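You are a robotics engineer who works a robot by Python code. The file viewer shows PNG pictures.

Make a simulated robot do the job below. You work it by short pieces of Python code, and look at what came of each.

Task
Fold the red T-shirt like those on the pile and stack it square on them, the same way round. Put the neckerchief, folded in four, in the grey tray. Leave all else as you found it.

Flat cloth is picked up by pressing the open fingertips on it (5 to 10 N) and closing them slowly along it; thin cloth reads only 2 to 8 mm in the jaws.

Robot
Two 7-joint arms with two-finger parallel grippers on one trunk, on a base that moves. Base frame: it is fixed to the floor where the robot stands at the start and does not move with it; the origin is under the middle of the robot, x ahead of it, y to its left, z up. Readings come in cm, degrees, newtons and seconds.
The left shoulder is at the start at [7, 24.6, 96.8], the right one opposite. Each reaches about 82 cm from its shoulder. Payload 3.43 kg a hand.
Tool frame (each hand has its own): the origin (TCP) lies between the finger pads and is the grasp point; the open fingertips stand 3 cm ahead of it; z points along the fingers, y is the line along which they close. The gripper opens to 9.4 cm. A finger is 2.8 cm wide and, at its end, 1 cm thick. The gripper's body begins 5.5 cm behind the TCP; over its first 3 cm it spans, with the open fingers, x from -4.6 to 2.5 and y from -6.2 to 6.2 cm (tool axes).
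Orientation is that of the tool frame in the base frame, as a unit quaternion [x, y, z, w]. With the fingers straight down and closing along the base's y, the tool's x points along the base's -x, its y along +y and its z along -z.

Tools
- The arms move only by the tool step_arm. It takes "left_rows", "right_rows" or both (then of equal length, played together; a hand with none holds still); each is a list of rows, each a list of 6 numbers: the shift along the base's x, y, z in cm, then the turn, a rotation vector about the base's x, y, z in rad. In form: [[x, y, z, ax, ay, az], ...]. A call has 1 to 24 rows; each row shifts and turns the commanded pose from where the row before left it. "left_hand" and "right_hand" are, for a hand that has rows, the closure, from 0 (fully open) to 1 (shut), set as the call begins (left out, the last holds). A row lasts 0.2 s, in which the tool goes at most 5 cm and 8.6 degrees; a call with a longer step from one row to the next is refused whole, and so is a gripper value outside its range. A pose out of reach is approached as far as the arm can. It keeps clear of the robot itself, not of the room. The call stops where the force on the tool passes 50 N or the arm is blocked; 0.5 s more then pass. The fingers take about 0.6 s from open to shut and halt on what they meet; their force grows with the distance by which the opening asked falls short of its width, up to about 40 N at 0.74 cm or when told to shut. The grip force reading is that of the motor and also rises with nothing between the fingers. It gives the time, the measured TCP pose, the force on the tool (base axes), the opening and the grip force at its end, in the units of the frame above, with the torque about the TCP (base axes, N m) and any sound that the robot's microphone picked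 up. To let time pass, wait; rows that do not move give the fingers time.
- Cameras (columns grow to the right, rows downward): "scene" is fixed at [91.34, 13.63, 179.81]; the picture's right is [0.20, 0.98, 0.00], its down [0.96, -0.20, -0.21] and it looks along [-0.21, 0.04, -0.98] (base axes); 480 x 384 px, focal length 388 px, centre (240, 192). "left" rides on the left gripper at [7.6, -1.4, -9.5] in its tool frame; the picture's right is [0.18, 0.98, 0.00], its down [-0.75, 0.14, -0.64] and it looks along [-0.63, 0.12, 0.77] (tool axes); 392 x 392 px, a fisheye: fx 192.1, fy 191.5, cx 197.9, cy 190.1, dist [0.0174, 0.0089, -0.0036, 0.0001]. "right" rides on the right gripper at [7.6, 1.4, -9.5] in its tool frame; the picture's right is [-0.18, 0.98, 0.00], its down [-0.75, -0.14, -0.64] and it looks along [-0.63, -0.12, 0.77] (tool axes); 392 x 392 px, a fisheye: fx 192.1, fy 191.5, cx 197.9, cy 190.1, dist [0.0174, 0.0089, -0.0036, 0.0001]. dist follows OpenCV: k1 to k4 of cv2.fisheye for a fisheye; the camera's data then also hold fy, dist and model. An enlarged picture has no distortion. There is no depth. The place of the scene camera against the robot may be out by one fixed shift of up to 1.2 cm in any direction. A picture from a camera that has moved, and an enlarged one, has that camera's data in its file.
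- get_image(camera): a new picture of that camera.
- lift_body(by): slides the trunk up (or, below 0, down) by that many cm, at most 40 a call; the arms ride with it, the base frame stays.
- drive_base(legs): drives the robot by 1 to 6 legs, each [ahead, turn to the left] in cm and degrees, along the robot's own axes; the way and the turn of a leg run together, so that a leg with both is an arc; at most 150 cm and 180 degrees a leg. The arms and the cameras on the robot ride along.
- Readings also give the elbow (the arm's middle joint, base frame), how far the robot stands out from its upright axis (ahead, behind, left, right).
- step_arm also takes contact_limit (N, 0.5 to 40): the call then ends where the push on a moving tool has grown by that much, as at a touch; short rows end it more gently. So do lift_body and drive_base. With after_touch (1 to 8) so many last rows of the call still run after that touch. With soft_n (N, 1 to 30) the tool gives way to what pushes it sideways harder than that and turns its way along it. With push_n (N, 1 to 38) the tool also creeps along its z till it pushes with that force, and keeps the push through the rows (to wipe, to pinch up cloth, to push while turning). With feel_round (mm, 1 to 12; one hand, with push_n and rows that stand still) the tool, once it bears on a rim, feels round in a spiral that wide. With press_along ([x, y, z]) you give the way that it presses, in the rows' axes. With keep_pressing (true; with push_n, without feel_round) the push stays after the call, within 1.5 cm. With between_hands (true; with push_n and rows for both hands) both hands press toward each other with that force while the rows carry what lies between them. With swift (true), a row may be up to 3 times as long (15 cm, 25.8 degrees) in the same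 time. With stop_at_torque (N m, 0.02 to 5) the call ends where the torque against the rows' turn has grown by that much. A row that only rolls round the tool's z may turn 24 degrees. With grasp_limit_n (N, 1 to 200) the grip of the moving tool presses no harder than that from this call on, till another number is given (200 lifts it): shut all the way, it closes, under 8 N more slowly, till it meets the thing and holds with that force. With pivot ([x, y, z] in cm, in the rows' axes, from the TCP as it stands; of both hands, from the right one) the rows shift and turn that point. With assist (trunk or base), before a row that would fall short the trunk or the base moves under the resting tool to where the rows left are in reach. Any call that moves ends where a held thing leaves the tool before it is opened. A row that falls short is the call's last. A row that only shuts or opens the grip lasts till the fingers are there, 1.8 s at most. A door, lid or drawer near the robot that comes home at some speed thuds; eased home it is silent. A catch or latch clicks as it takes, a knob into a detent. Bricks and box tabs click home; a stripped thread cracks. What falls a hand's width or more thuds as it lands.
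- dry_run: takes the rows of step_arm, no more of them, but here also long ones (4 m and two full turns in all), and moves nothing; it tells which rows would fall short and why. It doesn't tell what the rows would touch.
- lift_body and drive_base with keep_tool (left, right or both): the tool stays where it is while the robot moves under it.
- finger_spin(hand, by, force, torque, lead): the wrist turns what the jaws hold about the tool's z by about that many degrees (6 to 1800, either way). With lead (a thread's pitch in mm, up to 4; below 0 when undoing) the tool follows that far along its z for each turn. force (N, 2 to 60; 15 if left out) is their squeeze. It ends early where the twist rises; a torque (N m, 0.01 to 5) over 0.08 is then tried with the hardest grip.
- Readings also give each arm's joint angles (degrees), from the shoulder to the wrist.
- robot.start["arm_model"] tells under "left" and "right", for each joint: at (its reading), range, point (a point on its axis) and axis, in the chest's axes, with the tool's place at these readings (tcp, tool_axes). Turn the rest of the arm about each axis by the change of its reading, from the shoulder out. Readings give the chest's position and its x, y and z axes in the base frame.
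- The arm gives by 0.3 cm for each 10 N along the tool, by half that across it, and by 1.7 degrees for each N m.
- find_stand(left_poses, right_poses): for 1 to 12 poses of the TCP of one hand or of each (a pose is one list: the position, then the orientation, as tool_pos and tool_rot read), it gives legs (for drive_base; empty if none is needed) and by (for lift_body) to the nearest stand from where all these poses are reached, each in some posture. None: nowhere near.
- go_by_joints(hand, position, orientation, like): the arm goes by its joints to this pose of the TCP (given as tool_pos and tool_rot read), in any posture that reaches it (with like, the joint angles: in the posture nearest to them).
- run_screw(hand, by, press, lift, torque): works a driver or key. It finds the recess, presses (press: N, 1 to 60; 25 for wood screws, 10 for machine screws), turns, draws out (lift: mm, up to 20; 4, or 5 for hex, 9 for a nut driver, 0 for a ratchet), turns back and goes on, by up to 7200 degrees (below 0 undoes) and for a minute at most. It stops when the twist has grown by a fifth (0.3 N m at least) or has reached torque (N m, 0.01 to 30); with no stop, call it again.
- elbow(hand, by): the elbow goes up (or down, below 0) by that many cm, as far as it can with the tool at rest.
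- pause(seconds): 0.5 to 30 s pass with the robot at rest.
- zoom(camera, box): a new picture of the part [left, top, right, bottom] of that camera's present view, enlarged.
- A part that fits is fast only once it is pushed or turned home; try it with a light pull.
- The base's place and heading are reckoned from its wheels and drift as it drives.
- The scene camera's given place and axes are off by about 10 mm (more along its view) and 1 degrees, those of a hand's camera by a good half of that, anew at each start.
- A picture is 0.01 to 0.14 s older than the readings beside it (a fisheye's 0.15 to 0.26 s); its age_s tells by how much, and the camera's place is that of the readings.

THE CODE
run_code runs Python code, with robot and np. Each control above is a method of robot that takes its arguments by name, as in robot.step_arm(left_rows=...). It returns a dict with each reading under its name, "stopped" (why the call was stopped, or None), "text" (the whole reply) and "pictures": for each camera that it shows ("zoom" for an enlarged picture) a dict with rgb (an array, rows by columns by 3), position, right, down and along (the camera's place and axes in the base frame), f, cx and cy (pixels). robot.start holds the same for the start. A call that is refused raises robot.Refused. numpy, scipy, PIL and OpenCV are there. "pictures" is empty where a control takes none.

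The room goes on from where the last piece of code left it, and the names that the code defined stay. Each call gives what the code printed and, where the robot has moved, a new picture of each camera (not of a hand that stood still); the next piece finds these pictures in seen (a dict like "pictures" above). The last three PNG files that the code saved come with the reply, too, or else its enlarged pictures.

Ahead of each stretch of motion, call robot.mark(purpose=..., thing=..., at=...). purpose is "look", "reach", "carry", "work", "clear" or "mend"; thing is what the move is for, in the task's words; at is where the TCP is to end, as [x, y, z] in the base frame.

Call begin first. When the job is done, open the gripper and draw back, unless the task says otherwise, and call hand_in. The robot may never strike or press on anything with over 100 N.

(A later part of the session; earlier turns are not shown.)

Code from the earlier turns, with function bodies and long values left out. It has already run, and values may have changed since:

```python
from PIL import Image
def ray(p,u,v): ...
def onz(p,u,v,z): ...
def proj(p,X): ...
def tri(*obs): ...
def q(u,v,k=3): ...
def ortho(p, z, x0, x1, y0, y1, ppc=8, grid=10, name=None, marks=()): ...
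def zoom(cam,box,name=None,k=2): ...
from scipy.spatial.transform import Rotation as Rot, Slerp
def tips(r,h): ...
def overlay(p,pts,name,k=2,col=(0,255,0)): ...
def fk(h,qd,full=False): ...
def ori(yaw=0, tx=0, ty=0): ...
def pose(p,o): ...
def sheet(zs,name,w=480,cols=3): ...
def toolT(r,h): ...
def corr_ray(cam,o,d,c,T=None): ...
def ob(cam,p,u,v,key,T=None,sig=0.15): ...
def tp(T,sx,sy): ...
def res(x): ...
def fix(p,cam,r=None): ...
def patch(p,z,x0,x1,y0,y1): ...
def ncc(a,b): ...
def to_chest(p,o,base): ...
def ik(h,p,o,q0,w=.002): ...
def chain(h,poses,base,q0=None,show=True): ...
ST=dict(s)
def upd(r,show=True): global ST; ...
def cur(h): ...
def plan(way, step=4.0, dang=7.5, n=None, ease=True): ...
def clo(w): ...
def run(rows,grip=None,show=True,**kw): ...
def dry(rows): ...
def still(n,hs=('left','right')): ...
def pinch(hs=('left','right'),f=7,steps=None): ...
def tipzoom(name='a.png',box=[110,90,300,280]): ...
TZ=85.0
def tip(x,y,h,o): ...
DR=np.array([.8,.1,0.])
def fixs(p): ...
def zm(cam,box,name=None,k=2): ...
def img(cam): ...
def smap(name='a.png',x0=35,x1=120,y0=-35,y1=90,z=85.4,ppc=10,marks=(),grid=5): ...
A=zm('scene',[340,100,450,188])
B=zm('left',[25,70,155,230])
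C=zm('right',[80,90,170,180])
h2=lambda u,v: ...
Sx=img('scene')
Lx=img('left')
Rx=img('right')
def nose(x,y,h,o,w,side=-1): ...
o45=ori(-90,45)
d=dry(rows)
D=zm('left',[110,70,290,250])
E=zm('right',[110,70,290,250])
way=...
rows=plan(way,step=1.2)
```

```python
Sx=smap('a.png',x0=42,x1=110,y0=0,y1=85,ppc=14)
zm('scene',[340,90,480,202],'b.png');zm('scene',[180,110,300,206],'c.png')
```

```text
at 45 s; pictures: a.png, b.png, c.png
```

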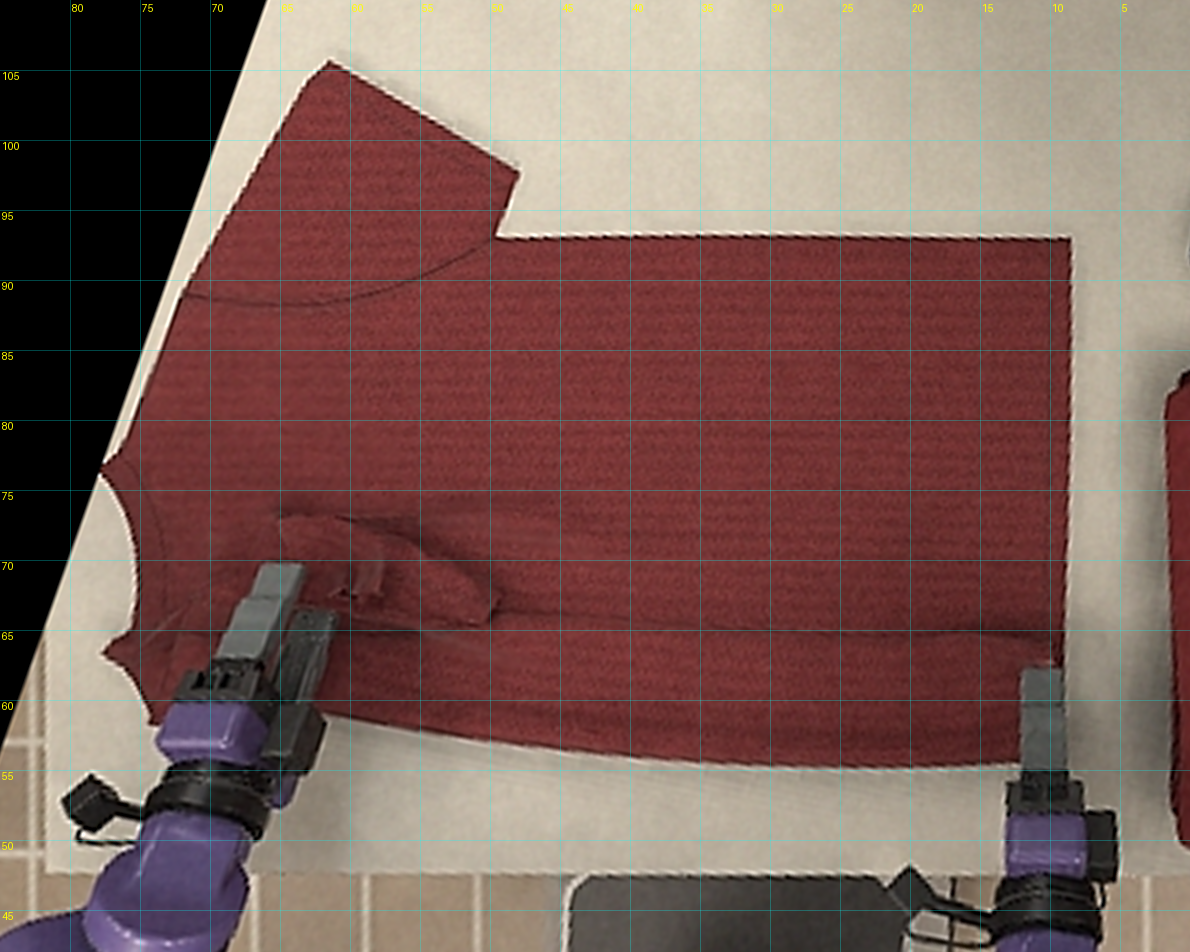

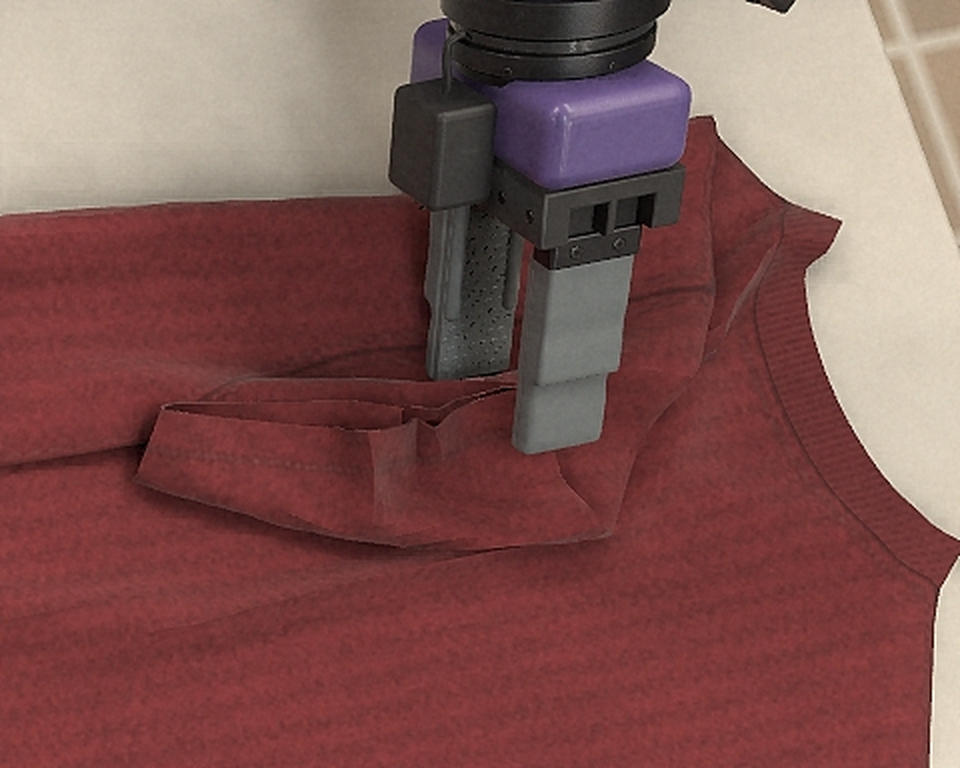

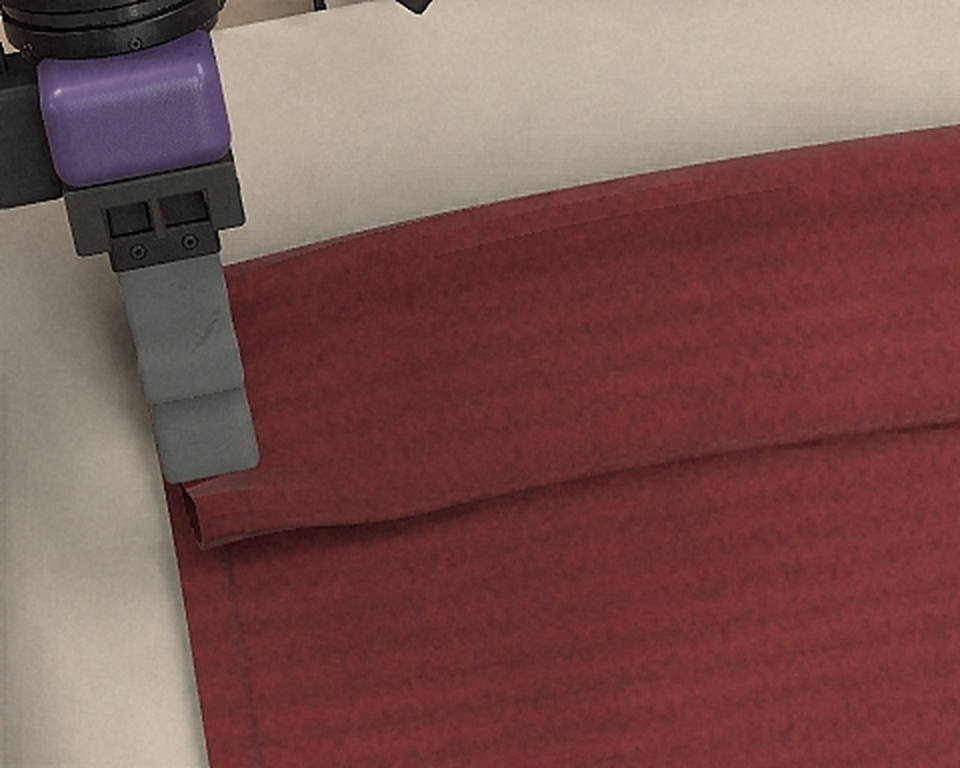

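```python
robot.mark(purpose='mend',thing='red T-shirt',at=[61.6,62,90])
rows={'left':np.tile([-5.1/6,0,0,0,0,0],(6,1)),'right':np.tile([-1.6/6,0,0,0,0,0],(6,1))}
r=run(rows)
Sx=smap('a.png',x0=42,x1=110,y0=0,y1=85,ppc=14);tipzoom('b.png',[110,70,290,250])
```

```text
t 46.4 stopped None base [8.51, 45.52, -2.7] chest [8.77, 45.09, 118.75]
  left [61.64, 61.97, 90.05] z [ 0.71 -0.   -0.71] y [0.71 0.   0.71] F [5.1, 1.0, -0.6] w 5.03 gf 0.0 q [106.2, 46.3, 44.5, 122.0, -134.8, -67.5, 36.6] el [38.9, 87.9, 122.7]
  right [58.08, 10.6, 89.84] z [ 0.71 -0.   -0.71] y [ 0.71 -0.    0.71] F [0.2, -0.4, 1.3] w 4.02 gf 0.0 q [109.6, 77.5, 40.5, 123.4, 12.2, 46.4, -22.7] el [21.9, -8.0, 119.4]
at 46 s; pictures: scene, right, left, a.png, b.png
```

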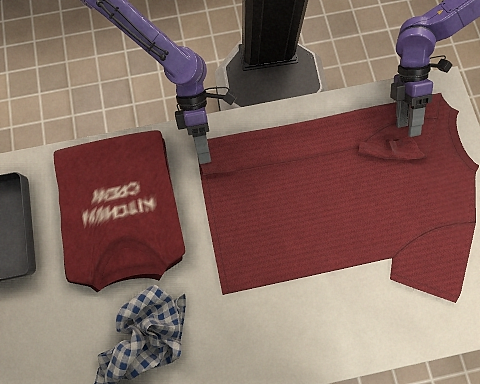

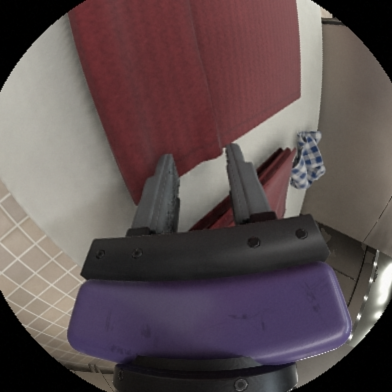

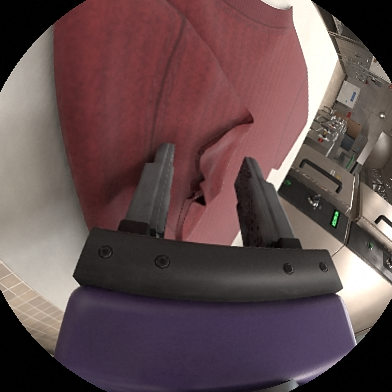

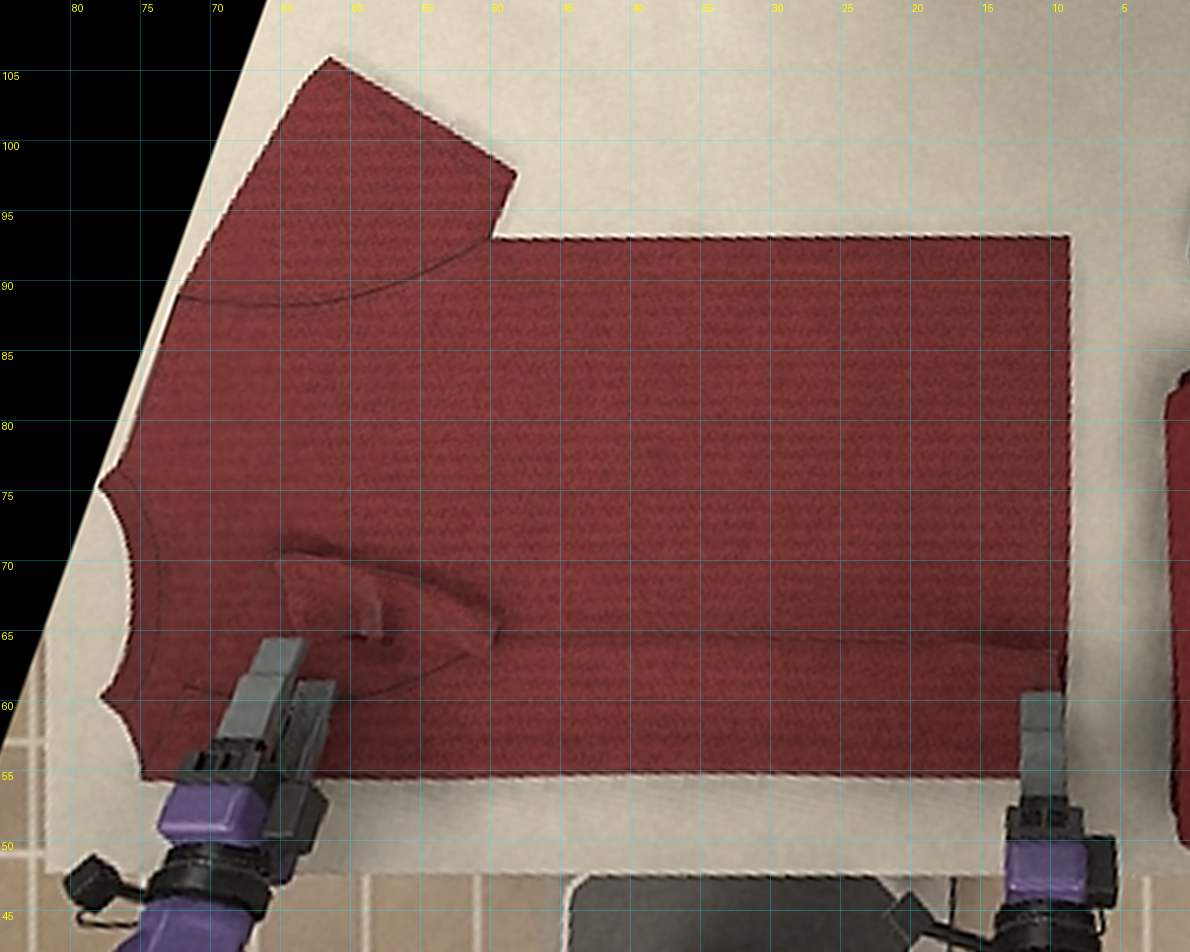

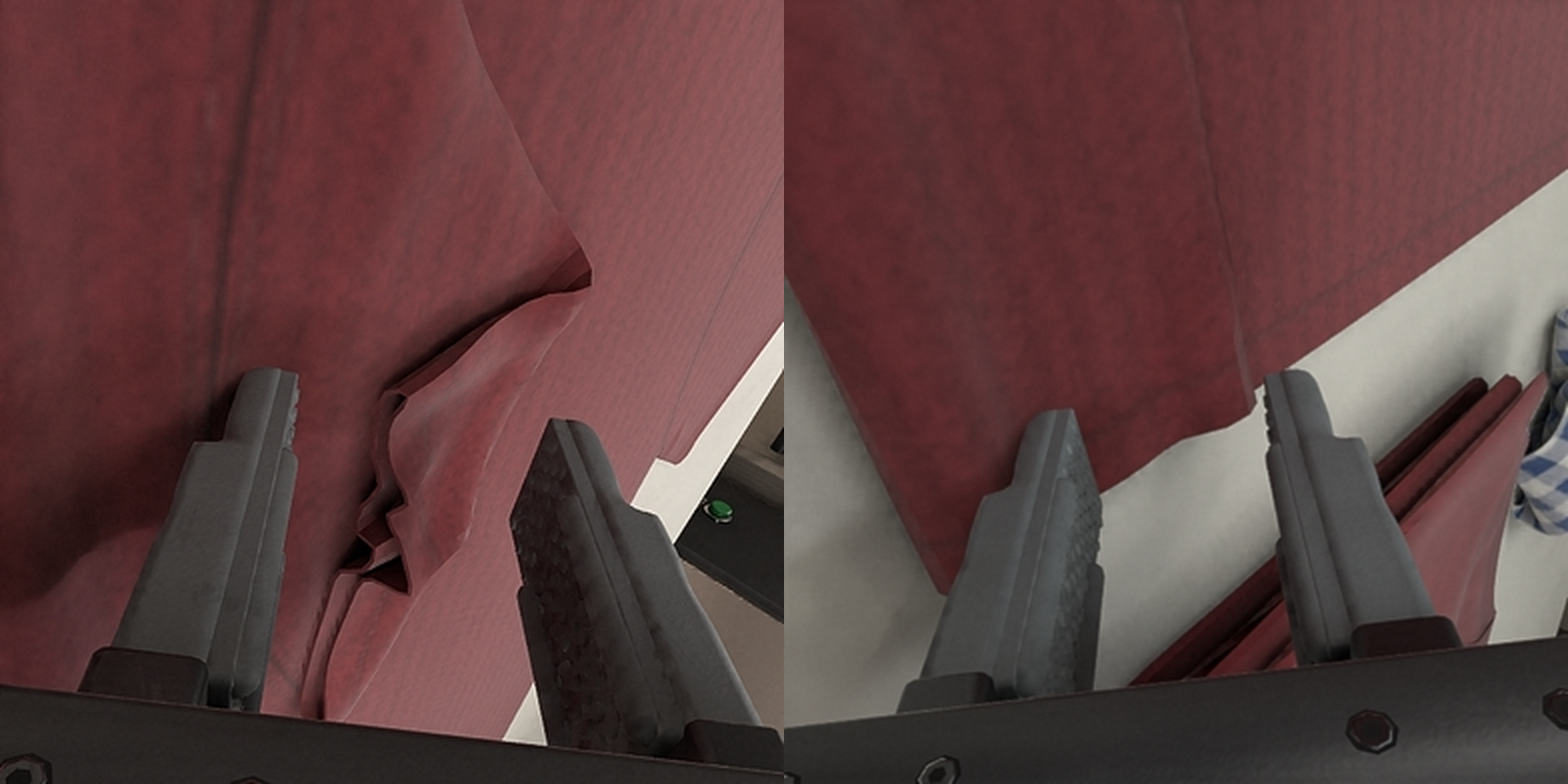

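```python
robot.mark(purpose='mend',thing='red T-shirt',at=[70,60.3,89.5])
pl,pr=cur('left')[0],cur('right')[0]
way={'left':[(pl+[0,0,3.2],ori(-90,38)),tip(62.0,60.3,3.2,ori(-90,8)),tip(62.0,60.3,1.6,ori(-90,3))],
     'right':[(pr+[0,0,3],ori(-90,40)),((62,10.8,97),ori(-90,15)),((64,11,99),ori(-90,5))]}
rows=plan(way,step=2.5,dang=8);dry(rows)
r=run({h:rows[h][:3] for h in rows},show=False)
r=run({h:rows[h][3:] for h in rows},grip=dict(left=0.0,right=3.0),show=False)
rows=plan({'left':[tip(70,60.3,1.55,ori(-90,3))]},step=1.6)
r=run(rows)
Sx=smap('a.png',x0=42,x1=110,y0=0,y1=85,ppc=14);zm('left',[60,40,340,320],'b.png')
```

```text
8 rows: every row is in reach
t 51.2 stopped None base [8.51, 45.52, -2.7] chest [8.79, 45.09, 118.7]
  left [69.76, 60.31, 89.56] z [ 0.05 -0.   -1.  ] y [ 1.   -0.    0.05] F [0.7, -0.5, 0.2] w 0.0 gf 28.1 q [100.5, 26.3, 55.2, 73.3, -52.5, -73.6, -26.3] el [44.2, 78.8, 122.0]
  right [64.06, 10.94, 99.02] z [ 0.08  0.01 -1.  ] y [1.   0.   0.08] F [0.1, -0.5, 0.3] w 3.04 gf 0.1 q [119.7, 49.7, 47.7, 89.3, 84.8, 80.4, -85.4] el [32.5, -1.3, 127.1]
at 51 s; pictures: scene, right, left, a.png, b.png
```

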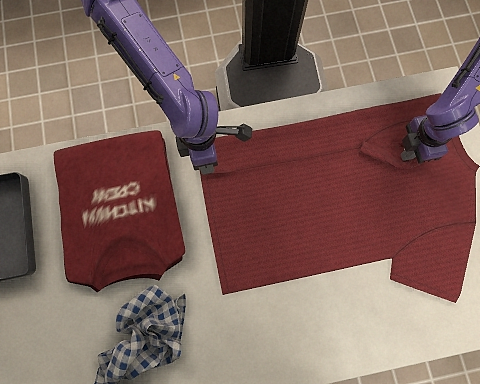

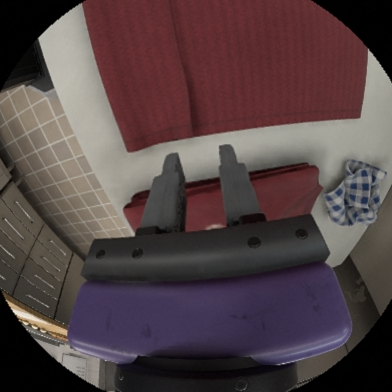

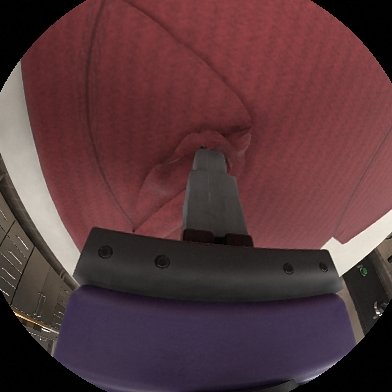

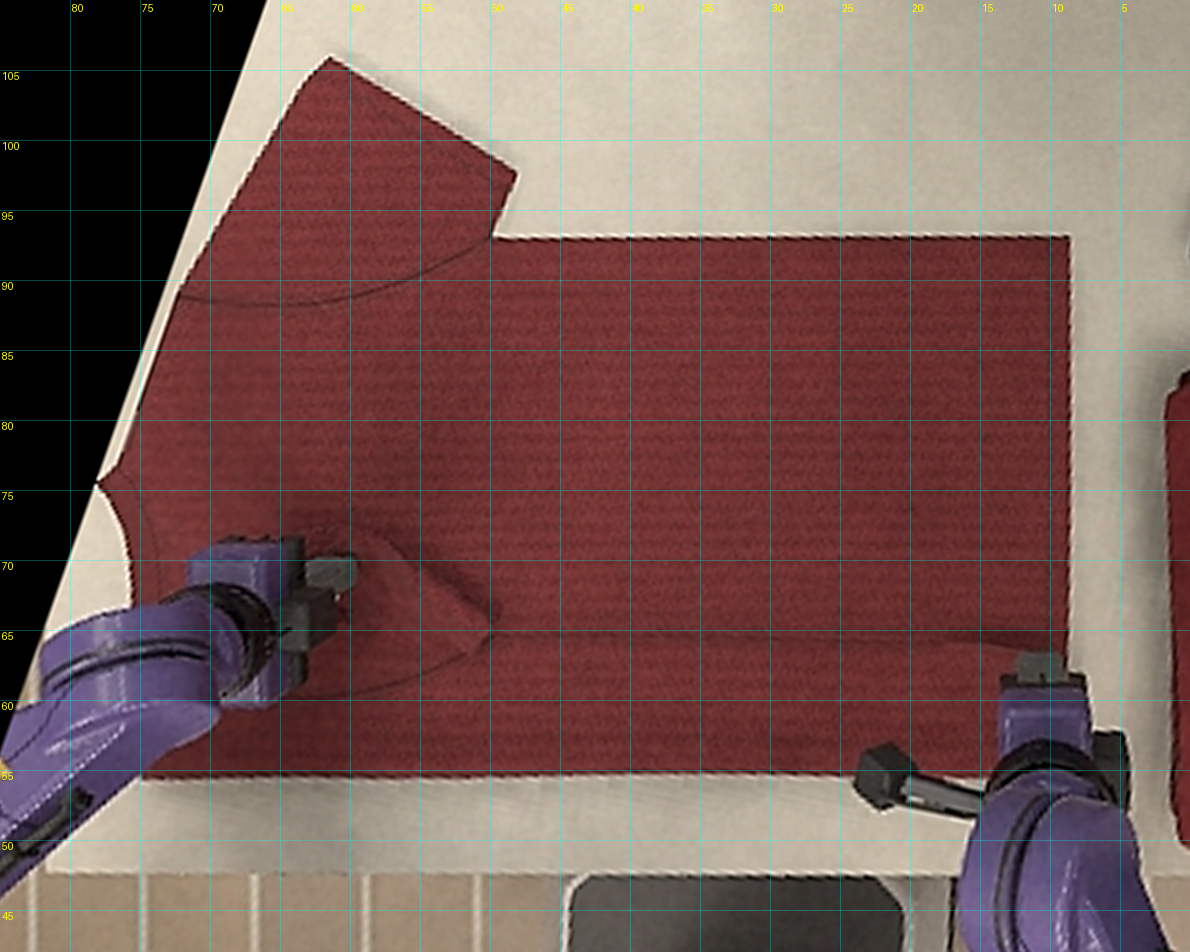

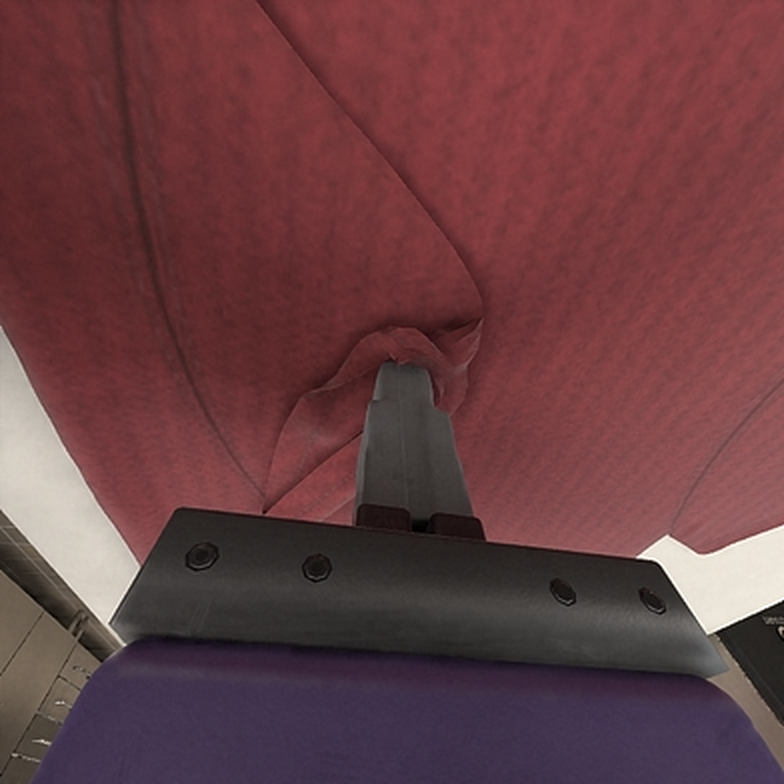

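```python
robot.mark(purpose='mend',thing='red T-shirt',at=[81,60.6,96])
rows=plan({'left':[tip(75,60.6,1.6,ori(-90,8)),tip(80.5,60.8,1.6,ori(-90,18)),tip(82.5,60.8,7,ori(-90,24))]},step=1.8);dry(rows)
r=run(rows)
Sx=smap('a.png',x0=42,x1=110,y0=0,y1=85,ppc=14);zm('left',[20,40,300,320],'b.png')
```

```text
10 rows: every row is in reach
t 53.7 stopped None base [8.51, 45.52, -2.7] chest [8.81, 45.08, 118.67]
  left [81.39, 60.81, 94.74] z [ 0.4   0.   -0.92] y [0.92 0.   0.4 ] F [2.1, 0.3, -1.6] w 0.0 gf 28.2 q [99.2, 19.9, 57.6, 56.2, -64.8, -61.1, -33.7] el [45.1, 75.7, 121.6]
  right [64.07, 10.94, 99.0] z [ 0.08  0.01 -1.  ] y [1.   0.   0.08] F [-0.3, -0.7, -0.4] w 3.04 gf 0.1 q [119.7, 49.7, 47.7, 89.3, 84.8, 80.5, -85.4] el [32.5, -1.3, 127.1]
at 54 s; pictures: scene, left, a.png, b.png
```

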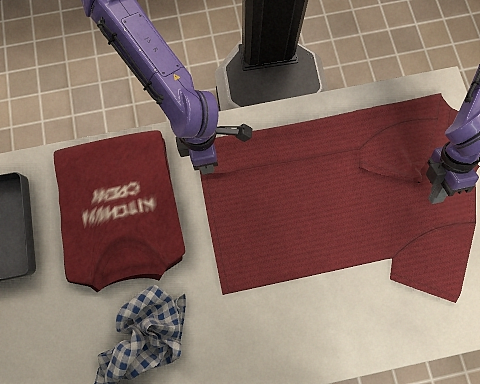

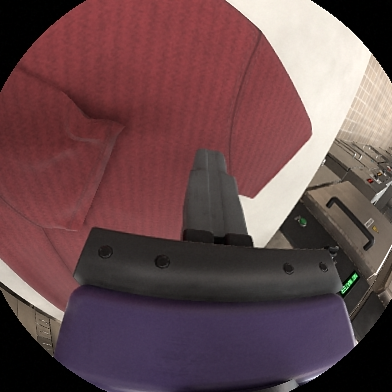

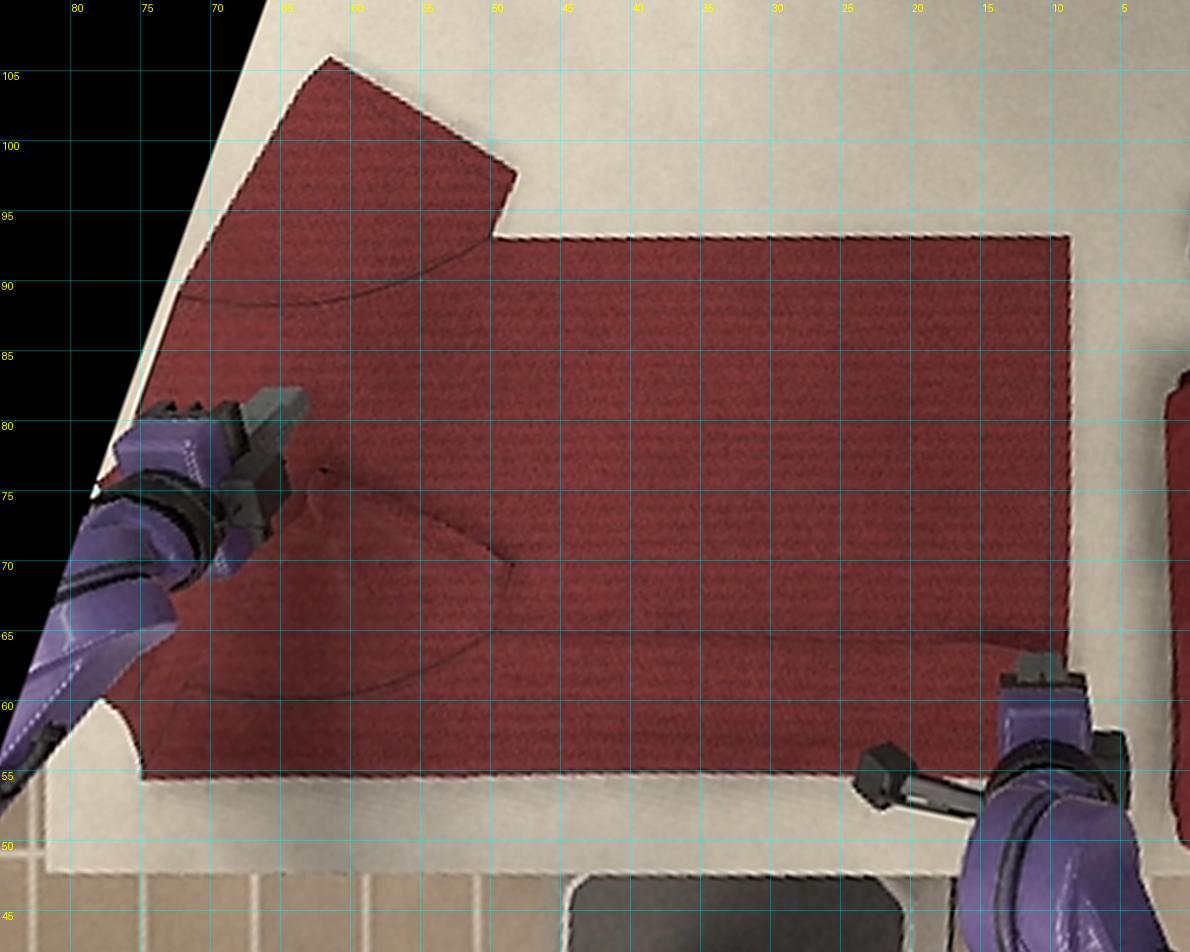

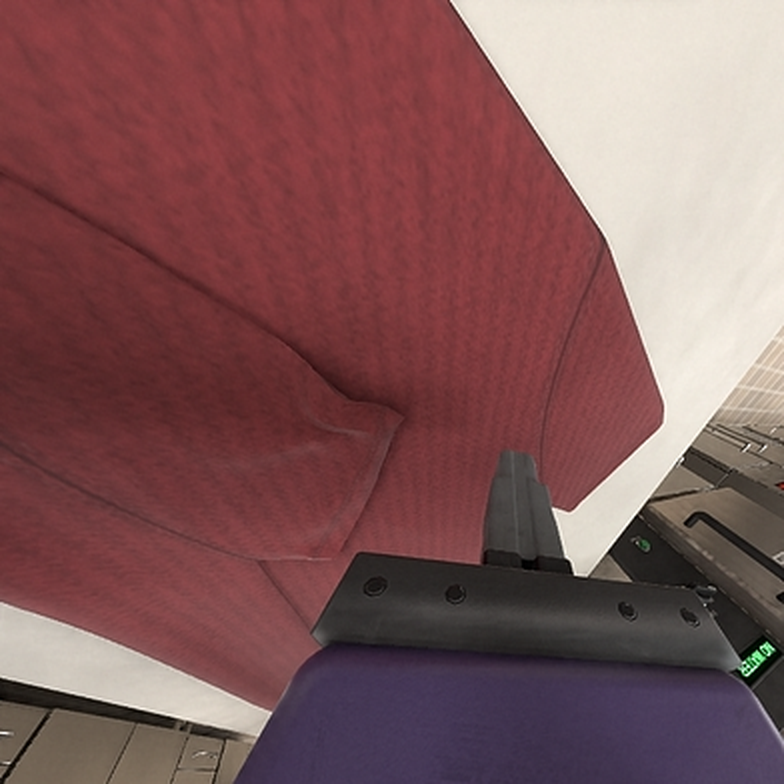

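```python
robot.mark(purpose='reach',thing='red T-shirt',at=[106,59.6,94.7])
r=upd(robot.drive_base(legs=[[25,0]]))
Sx=img('scene');Lx=img('left');Rx=img('right')
a=ortho(Lx,85.4,85,112,42,75,ppc=20,grid=2);b=ortho(Rx,85.4,80,107,0,33,ppc=20,grid=2)
im=Image.new('RGB',(1330,540));im.paste(a,(0,0));im.paste(b,(670,0));im.save('a.png')
```

```text
t 56.0 stopped None base [34.51, 44.46, -2.6] chest [34.31, 43.99, 118.66]
  left [106.88, 59.39, 94.61] z [ 0.41 -0.   -0.91] y [ 0.91 -0.01  0.41] F [2.4, -0.1, -0.5] w 0.0 gf 27.9 q [99.4, 20.1, 57.3, 56.8, -65.3, -60.5, -33.4] el [70.6, 74.5, 121.7]
  right [89.34, 9.59, 98.89] z [ 0.09  0.   -1.  ] y [ 1.   -0.    0.09] F [0.2, -0.4, 0.4] w 3.04 gf 0.2 q [119.8, 49.9, 47.7, 89.7, 84.6, 80.1, -85.1] el [57.6, -2.6, 127.0]
at 56 s; pictures: scene, right, left, a.png
```

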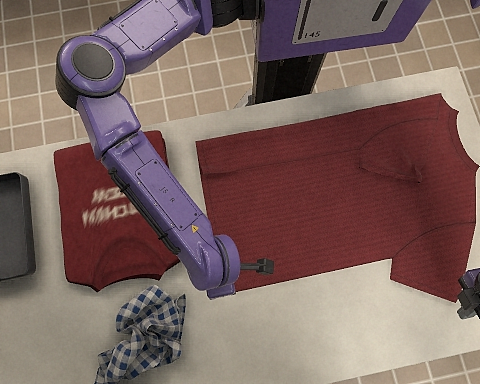

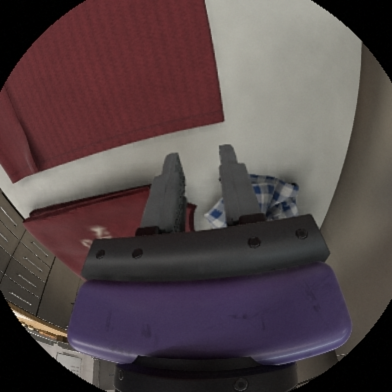

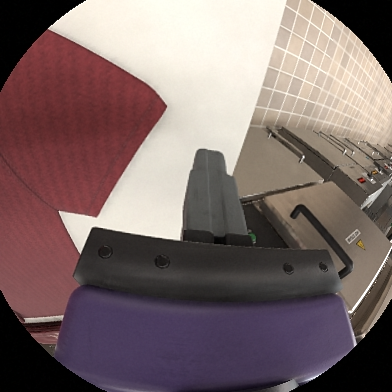

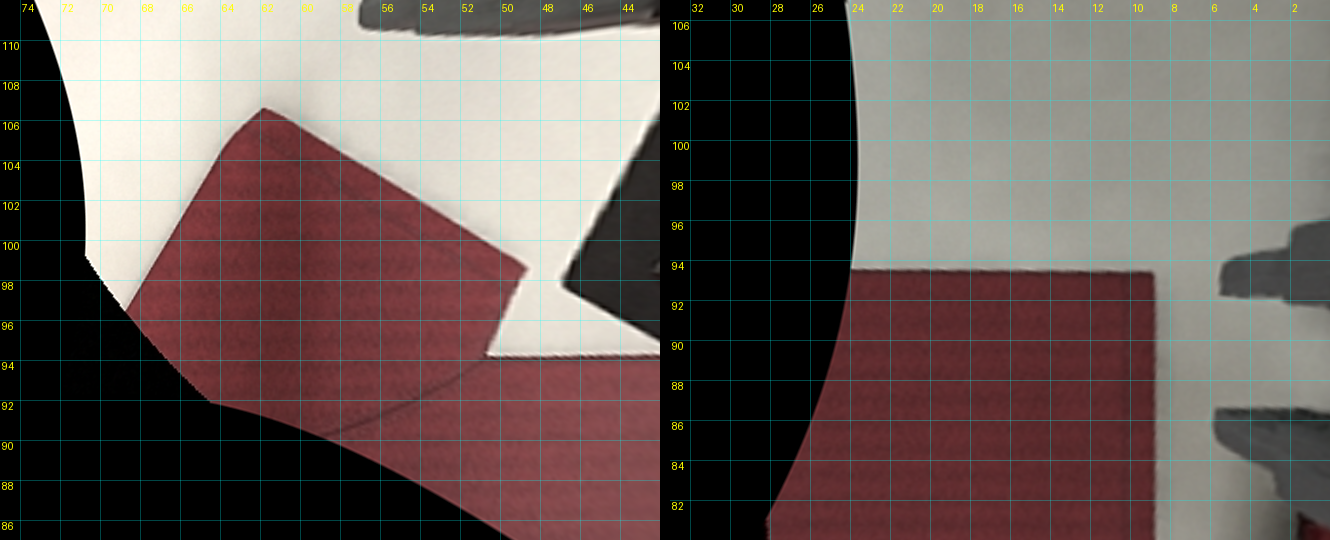

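```python
DR=np.array([1.4,.4,0.])
o=ori(-90)
way={'left':[((101.7,61.2,89.2),o)],'right':[((91.0,10.7,89.2),o)]}
rows=plan(way,step=2.5,dang=6);d=dry(rows)
if 'every row' in d['text']:
    robot.mark(purpose='reach',thing='red T-shirt',at=[101.7,61.2,88.2])
    r=run(rows,grip=dict(left=3.4,right=3.2),show=False)
    r=run({h:np.tile([0,0,-.4,0,0,0],(2,1)) for h in rows},show=False)
    r=run(still(4),push_n=7)
    tipzoom('a.png')
```

```text
5 rows: every row is in reach
t 60.4 stopped None base [34.51, 44.46, -2.6] chest [34.01, 44.03, 118.68]
  left [101.61, 61.18, 88.19] z [ 0.  0. -1.] y [ 1. -0.  0.] F [1.4, -0.1, 6.8] w 3.39 gf 0.1 q [89.1, 14.3, 60.4, 38.9, -42.3, -84.2, -42.1] el [71.2, 71.5, 116.8]
  right [90.81, 10.77, 88.09] z [ 0. -0. -1.] y [ 1. -0.  0.] F [-0.7, -1.7, 7.8] w 3.0 gf 0.3 q [102.7, 40.3, 49.3, 75.9, 88.9, 72.7, -85.5] el [62.5, 0.9, 122.0]
at 61 s; pictures: scene, right, left, a.png
```

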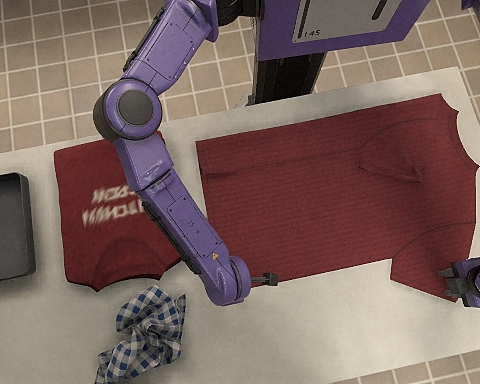

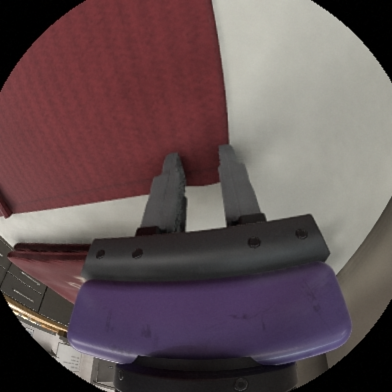

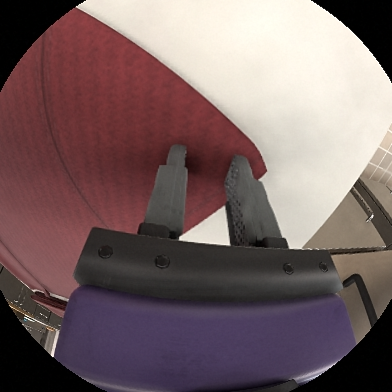

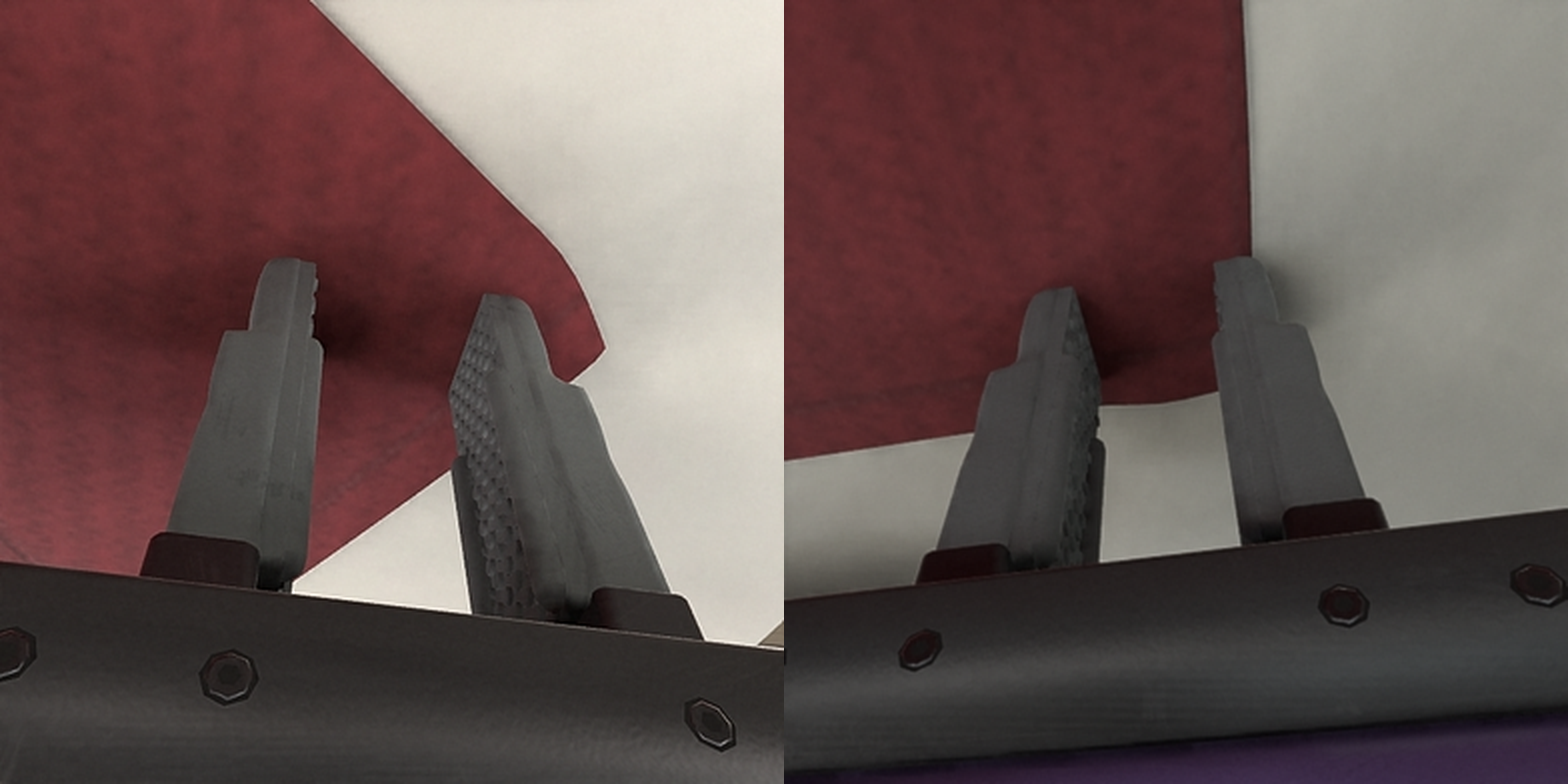

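```python
robot.mark(purpose='work',thing='red T-shirt',at=[101.7,61.2,88.2])
r=pinch(steps=1)
Sx=smap('b.png',x0=42,x1=112,y0=0,y1=85,ppc=14);tipzoom('a.png')
```

```text
65.8 [(1.44, 6.7, 88.19), (1.25, 6.8, 88.11)]
t 71.6 stopped None base [34.51, 44.46, -2.6] chest [33.96, 44.03, 118.68]
  left [101.54, 61.19, 88.19] z [ 0.01 -0.   -1.  ] y [ 1.   -0.    0.01] F [-1.0, 0.8, 6.5] w 0.51 gf 7.2 q [89.2, 14.4, 60.2, 39.1, -42.2, -84.1, -42.1] el [71.2, 71.6, 116.8]
  right [90.77, 10.79, 88.11] z [ 0. -0. -1.] y [1. 0. 0.] F [-0.5, -0.7, 6.6] w 0.43 gf 40.5 q [102.6, 40.3, 49.3, 76.0, 88.9, 72.7, -85.7] el [62.5, 0.9, 121.9]
at 72 s; pictures: scene, right, left, b.png, a.png
```

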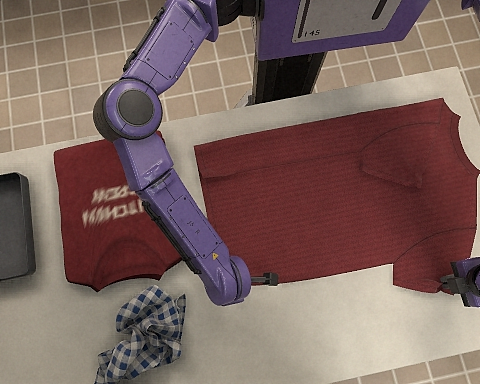

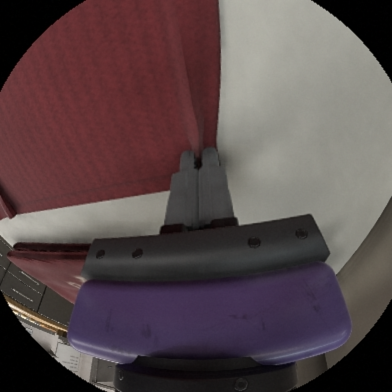

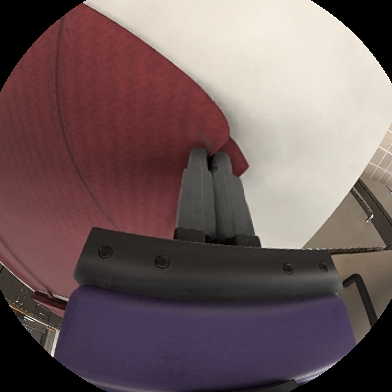

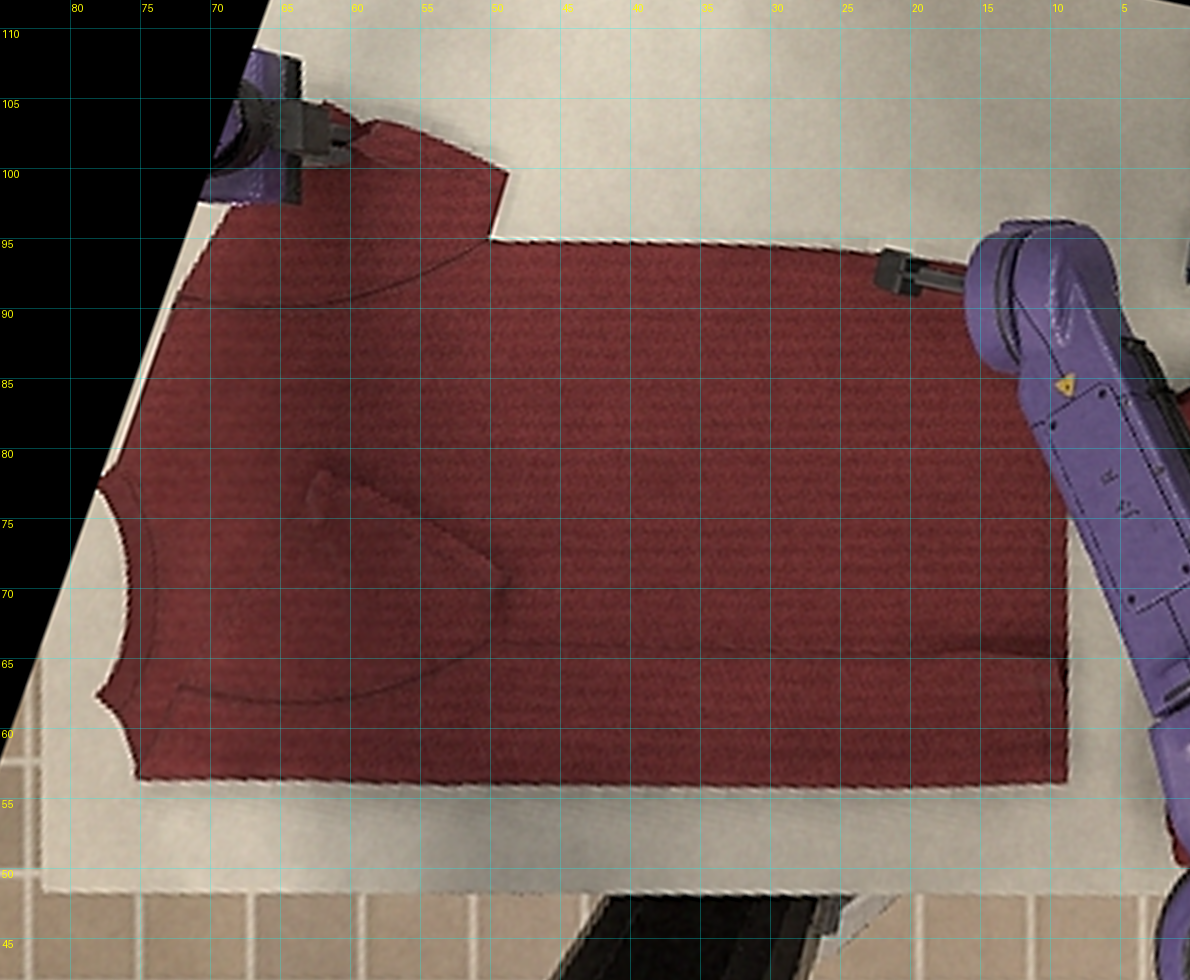

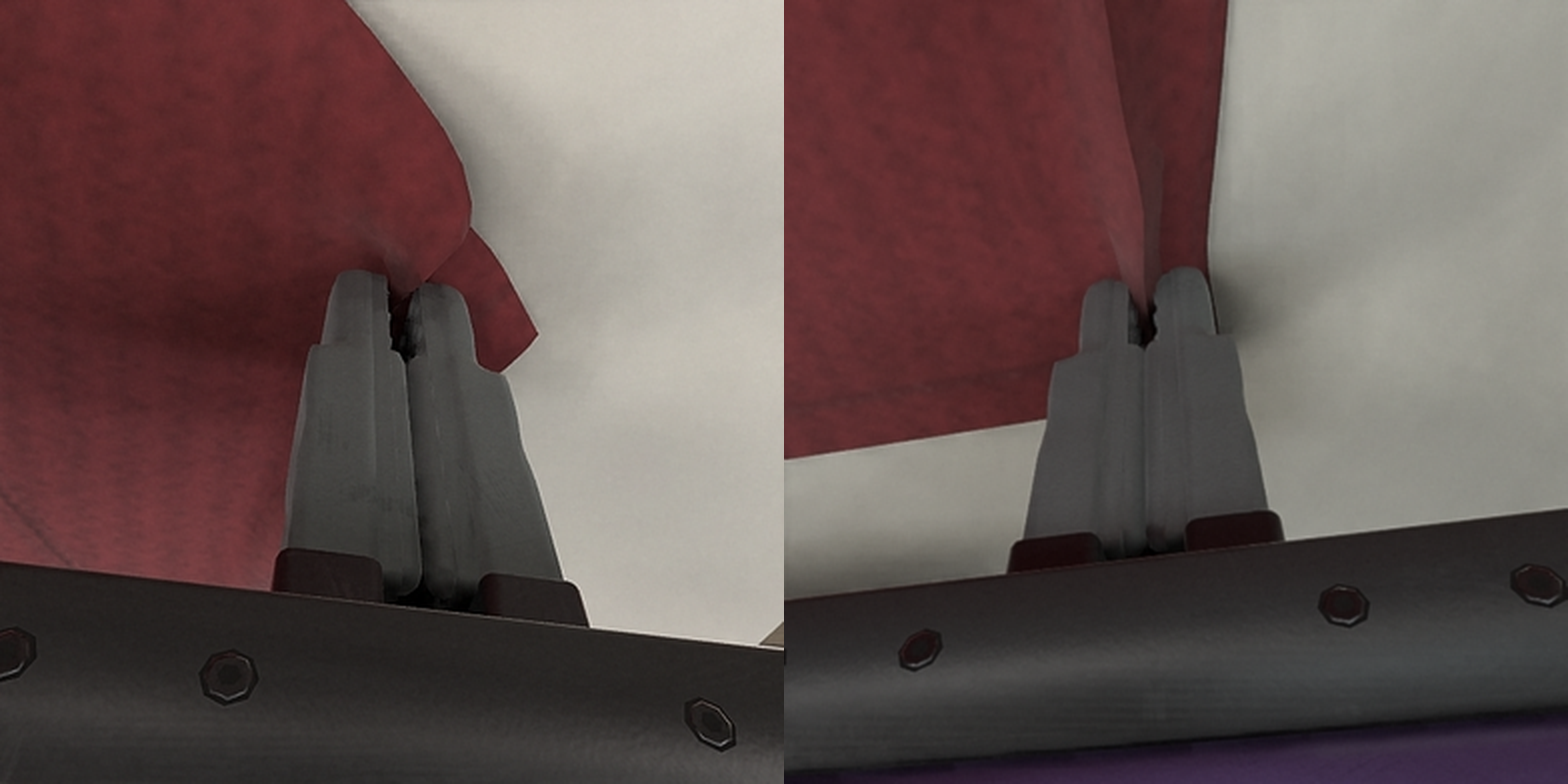

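```python
yl,yr=61.2,10.75
way={'left':[tip(99.8,yl,4.5,ori(-90,4)),tip(93.5,yl,12,ori(-90,8)),tip(83.5,yl,15.3,ori(-90,10)),tip(73,yl,11,ori(-90,8)),tip(67.6,yl,3.4,ori(-90,4))],
     'right':[tip(90.2,yr,2,ori(-90,2)),tip(87.6,yr,5,ori(-90,8)),tip(83.4,yr,6.2,ori(-90,18)),tip(79.3,yr,4.6,ori(-90,28)),tip(77.2,yr,2.2,ori(-90,35))]}
rows=plan(way,step=2.4)
d=dry(rows)
if 'every row' in d['text']:
    robot.mark(purpose='work',thing='red T-shirt',at=way['left'][-1][0].tolist())
    r=run(rows);Sx=smap('a.png',x0=42,x1=112,y0=0,y1=85,ppc=14);tipzoom('b.png',[60,40,340,320])
```

```text
22 rows: every row is in reach
t 76.7 stopped None base [34.51, 44.46, -2.6] chest [34.17, 44.0, 118.58]
  left [67.46, 61.2, 90.94] z [ 0.06  0.   -1.  ] y [1.   0.01 0.06] F [0.8, -0.3, -0.1] w 0.47 gf 6.0 q [122.3, 53.8, 38.8, 141.7, -81.6, -71.4, 16.3] el [60.4, 89.7, 126.6]
  right [75.57, 10.66, 89.22] z [ 0.57  0.   -0.82] y [0.82 0.   0.57] F [0.1, -0.5, 0.8] w 0.43 gf 40.4 q [120.8, 89.7, 30.4, 135.2, 20.3, 57.7, -41.8] el [41.3, -10.0, 117.2]
at 77 s; pictures: scene, right, left, a.png, b.png
```

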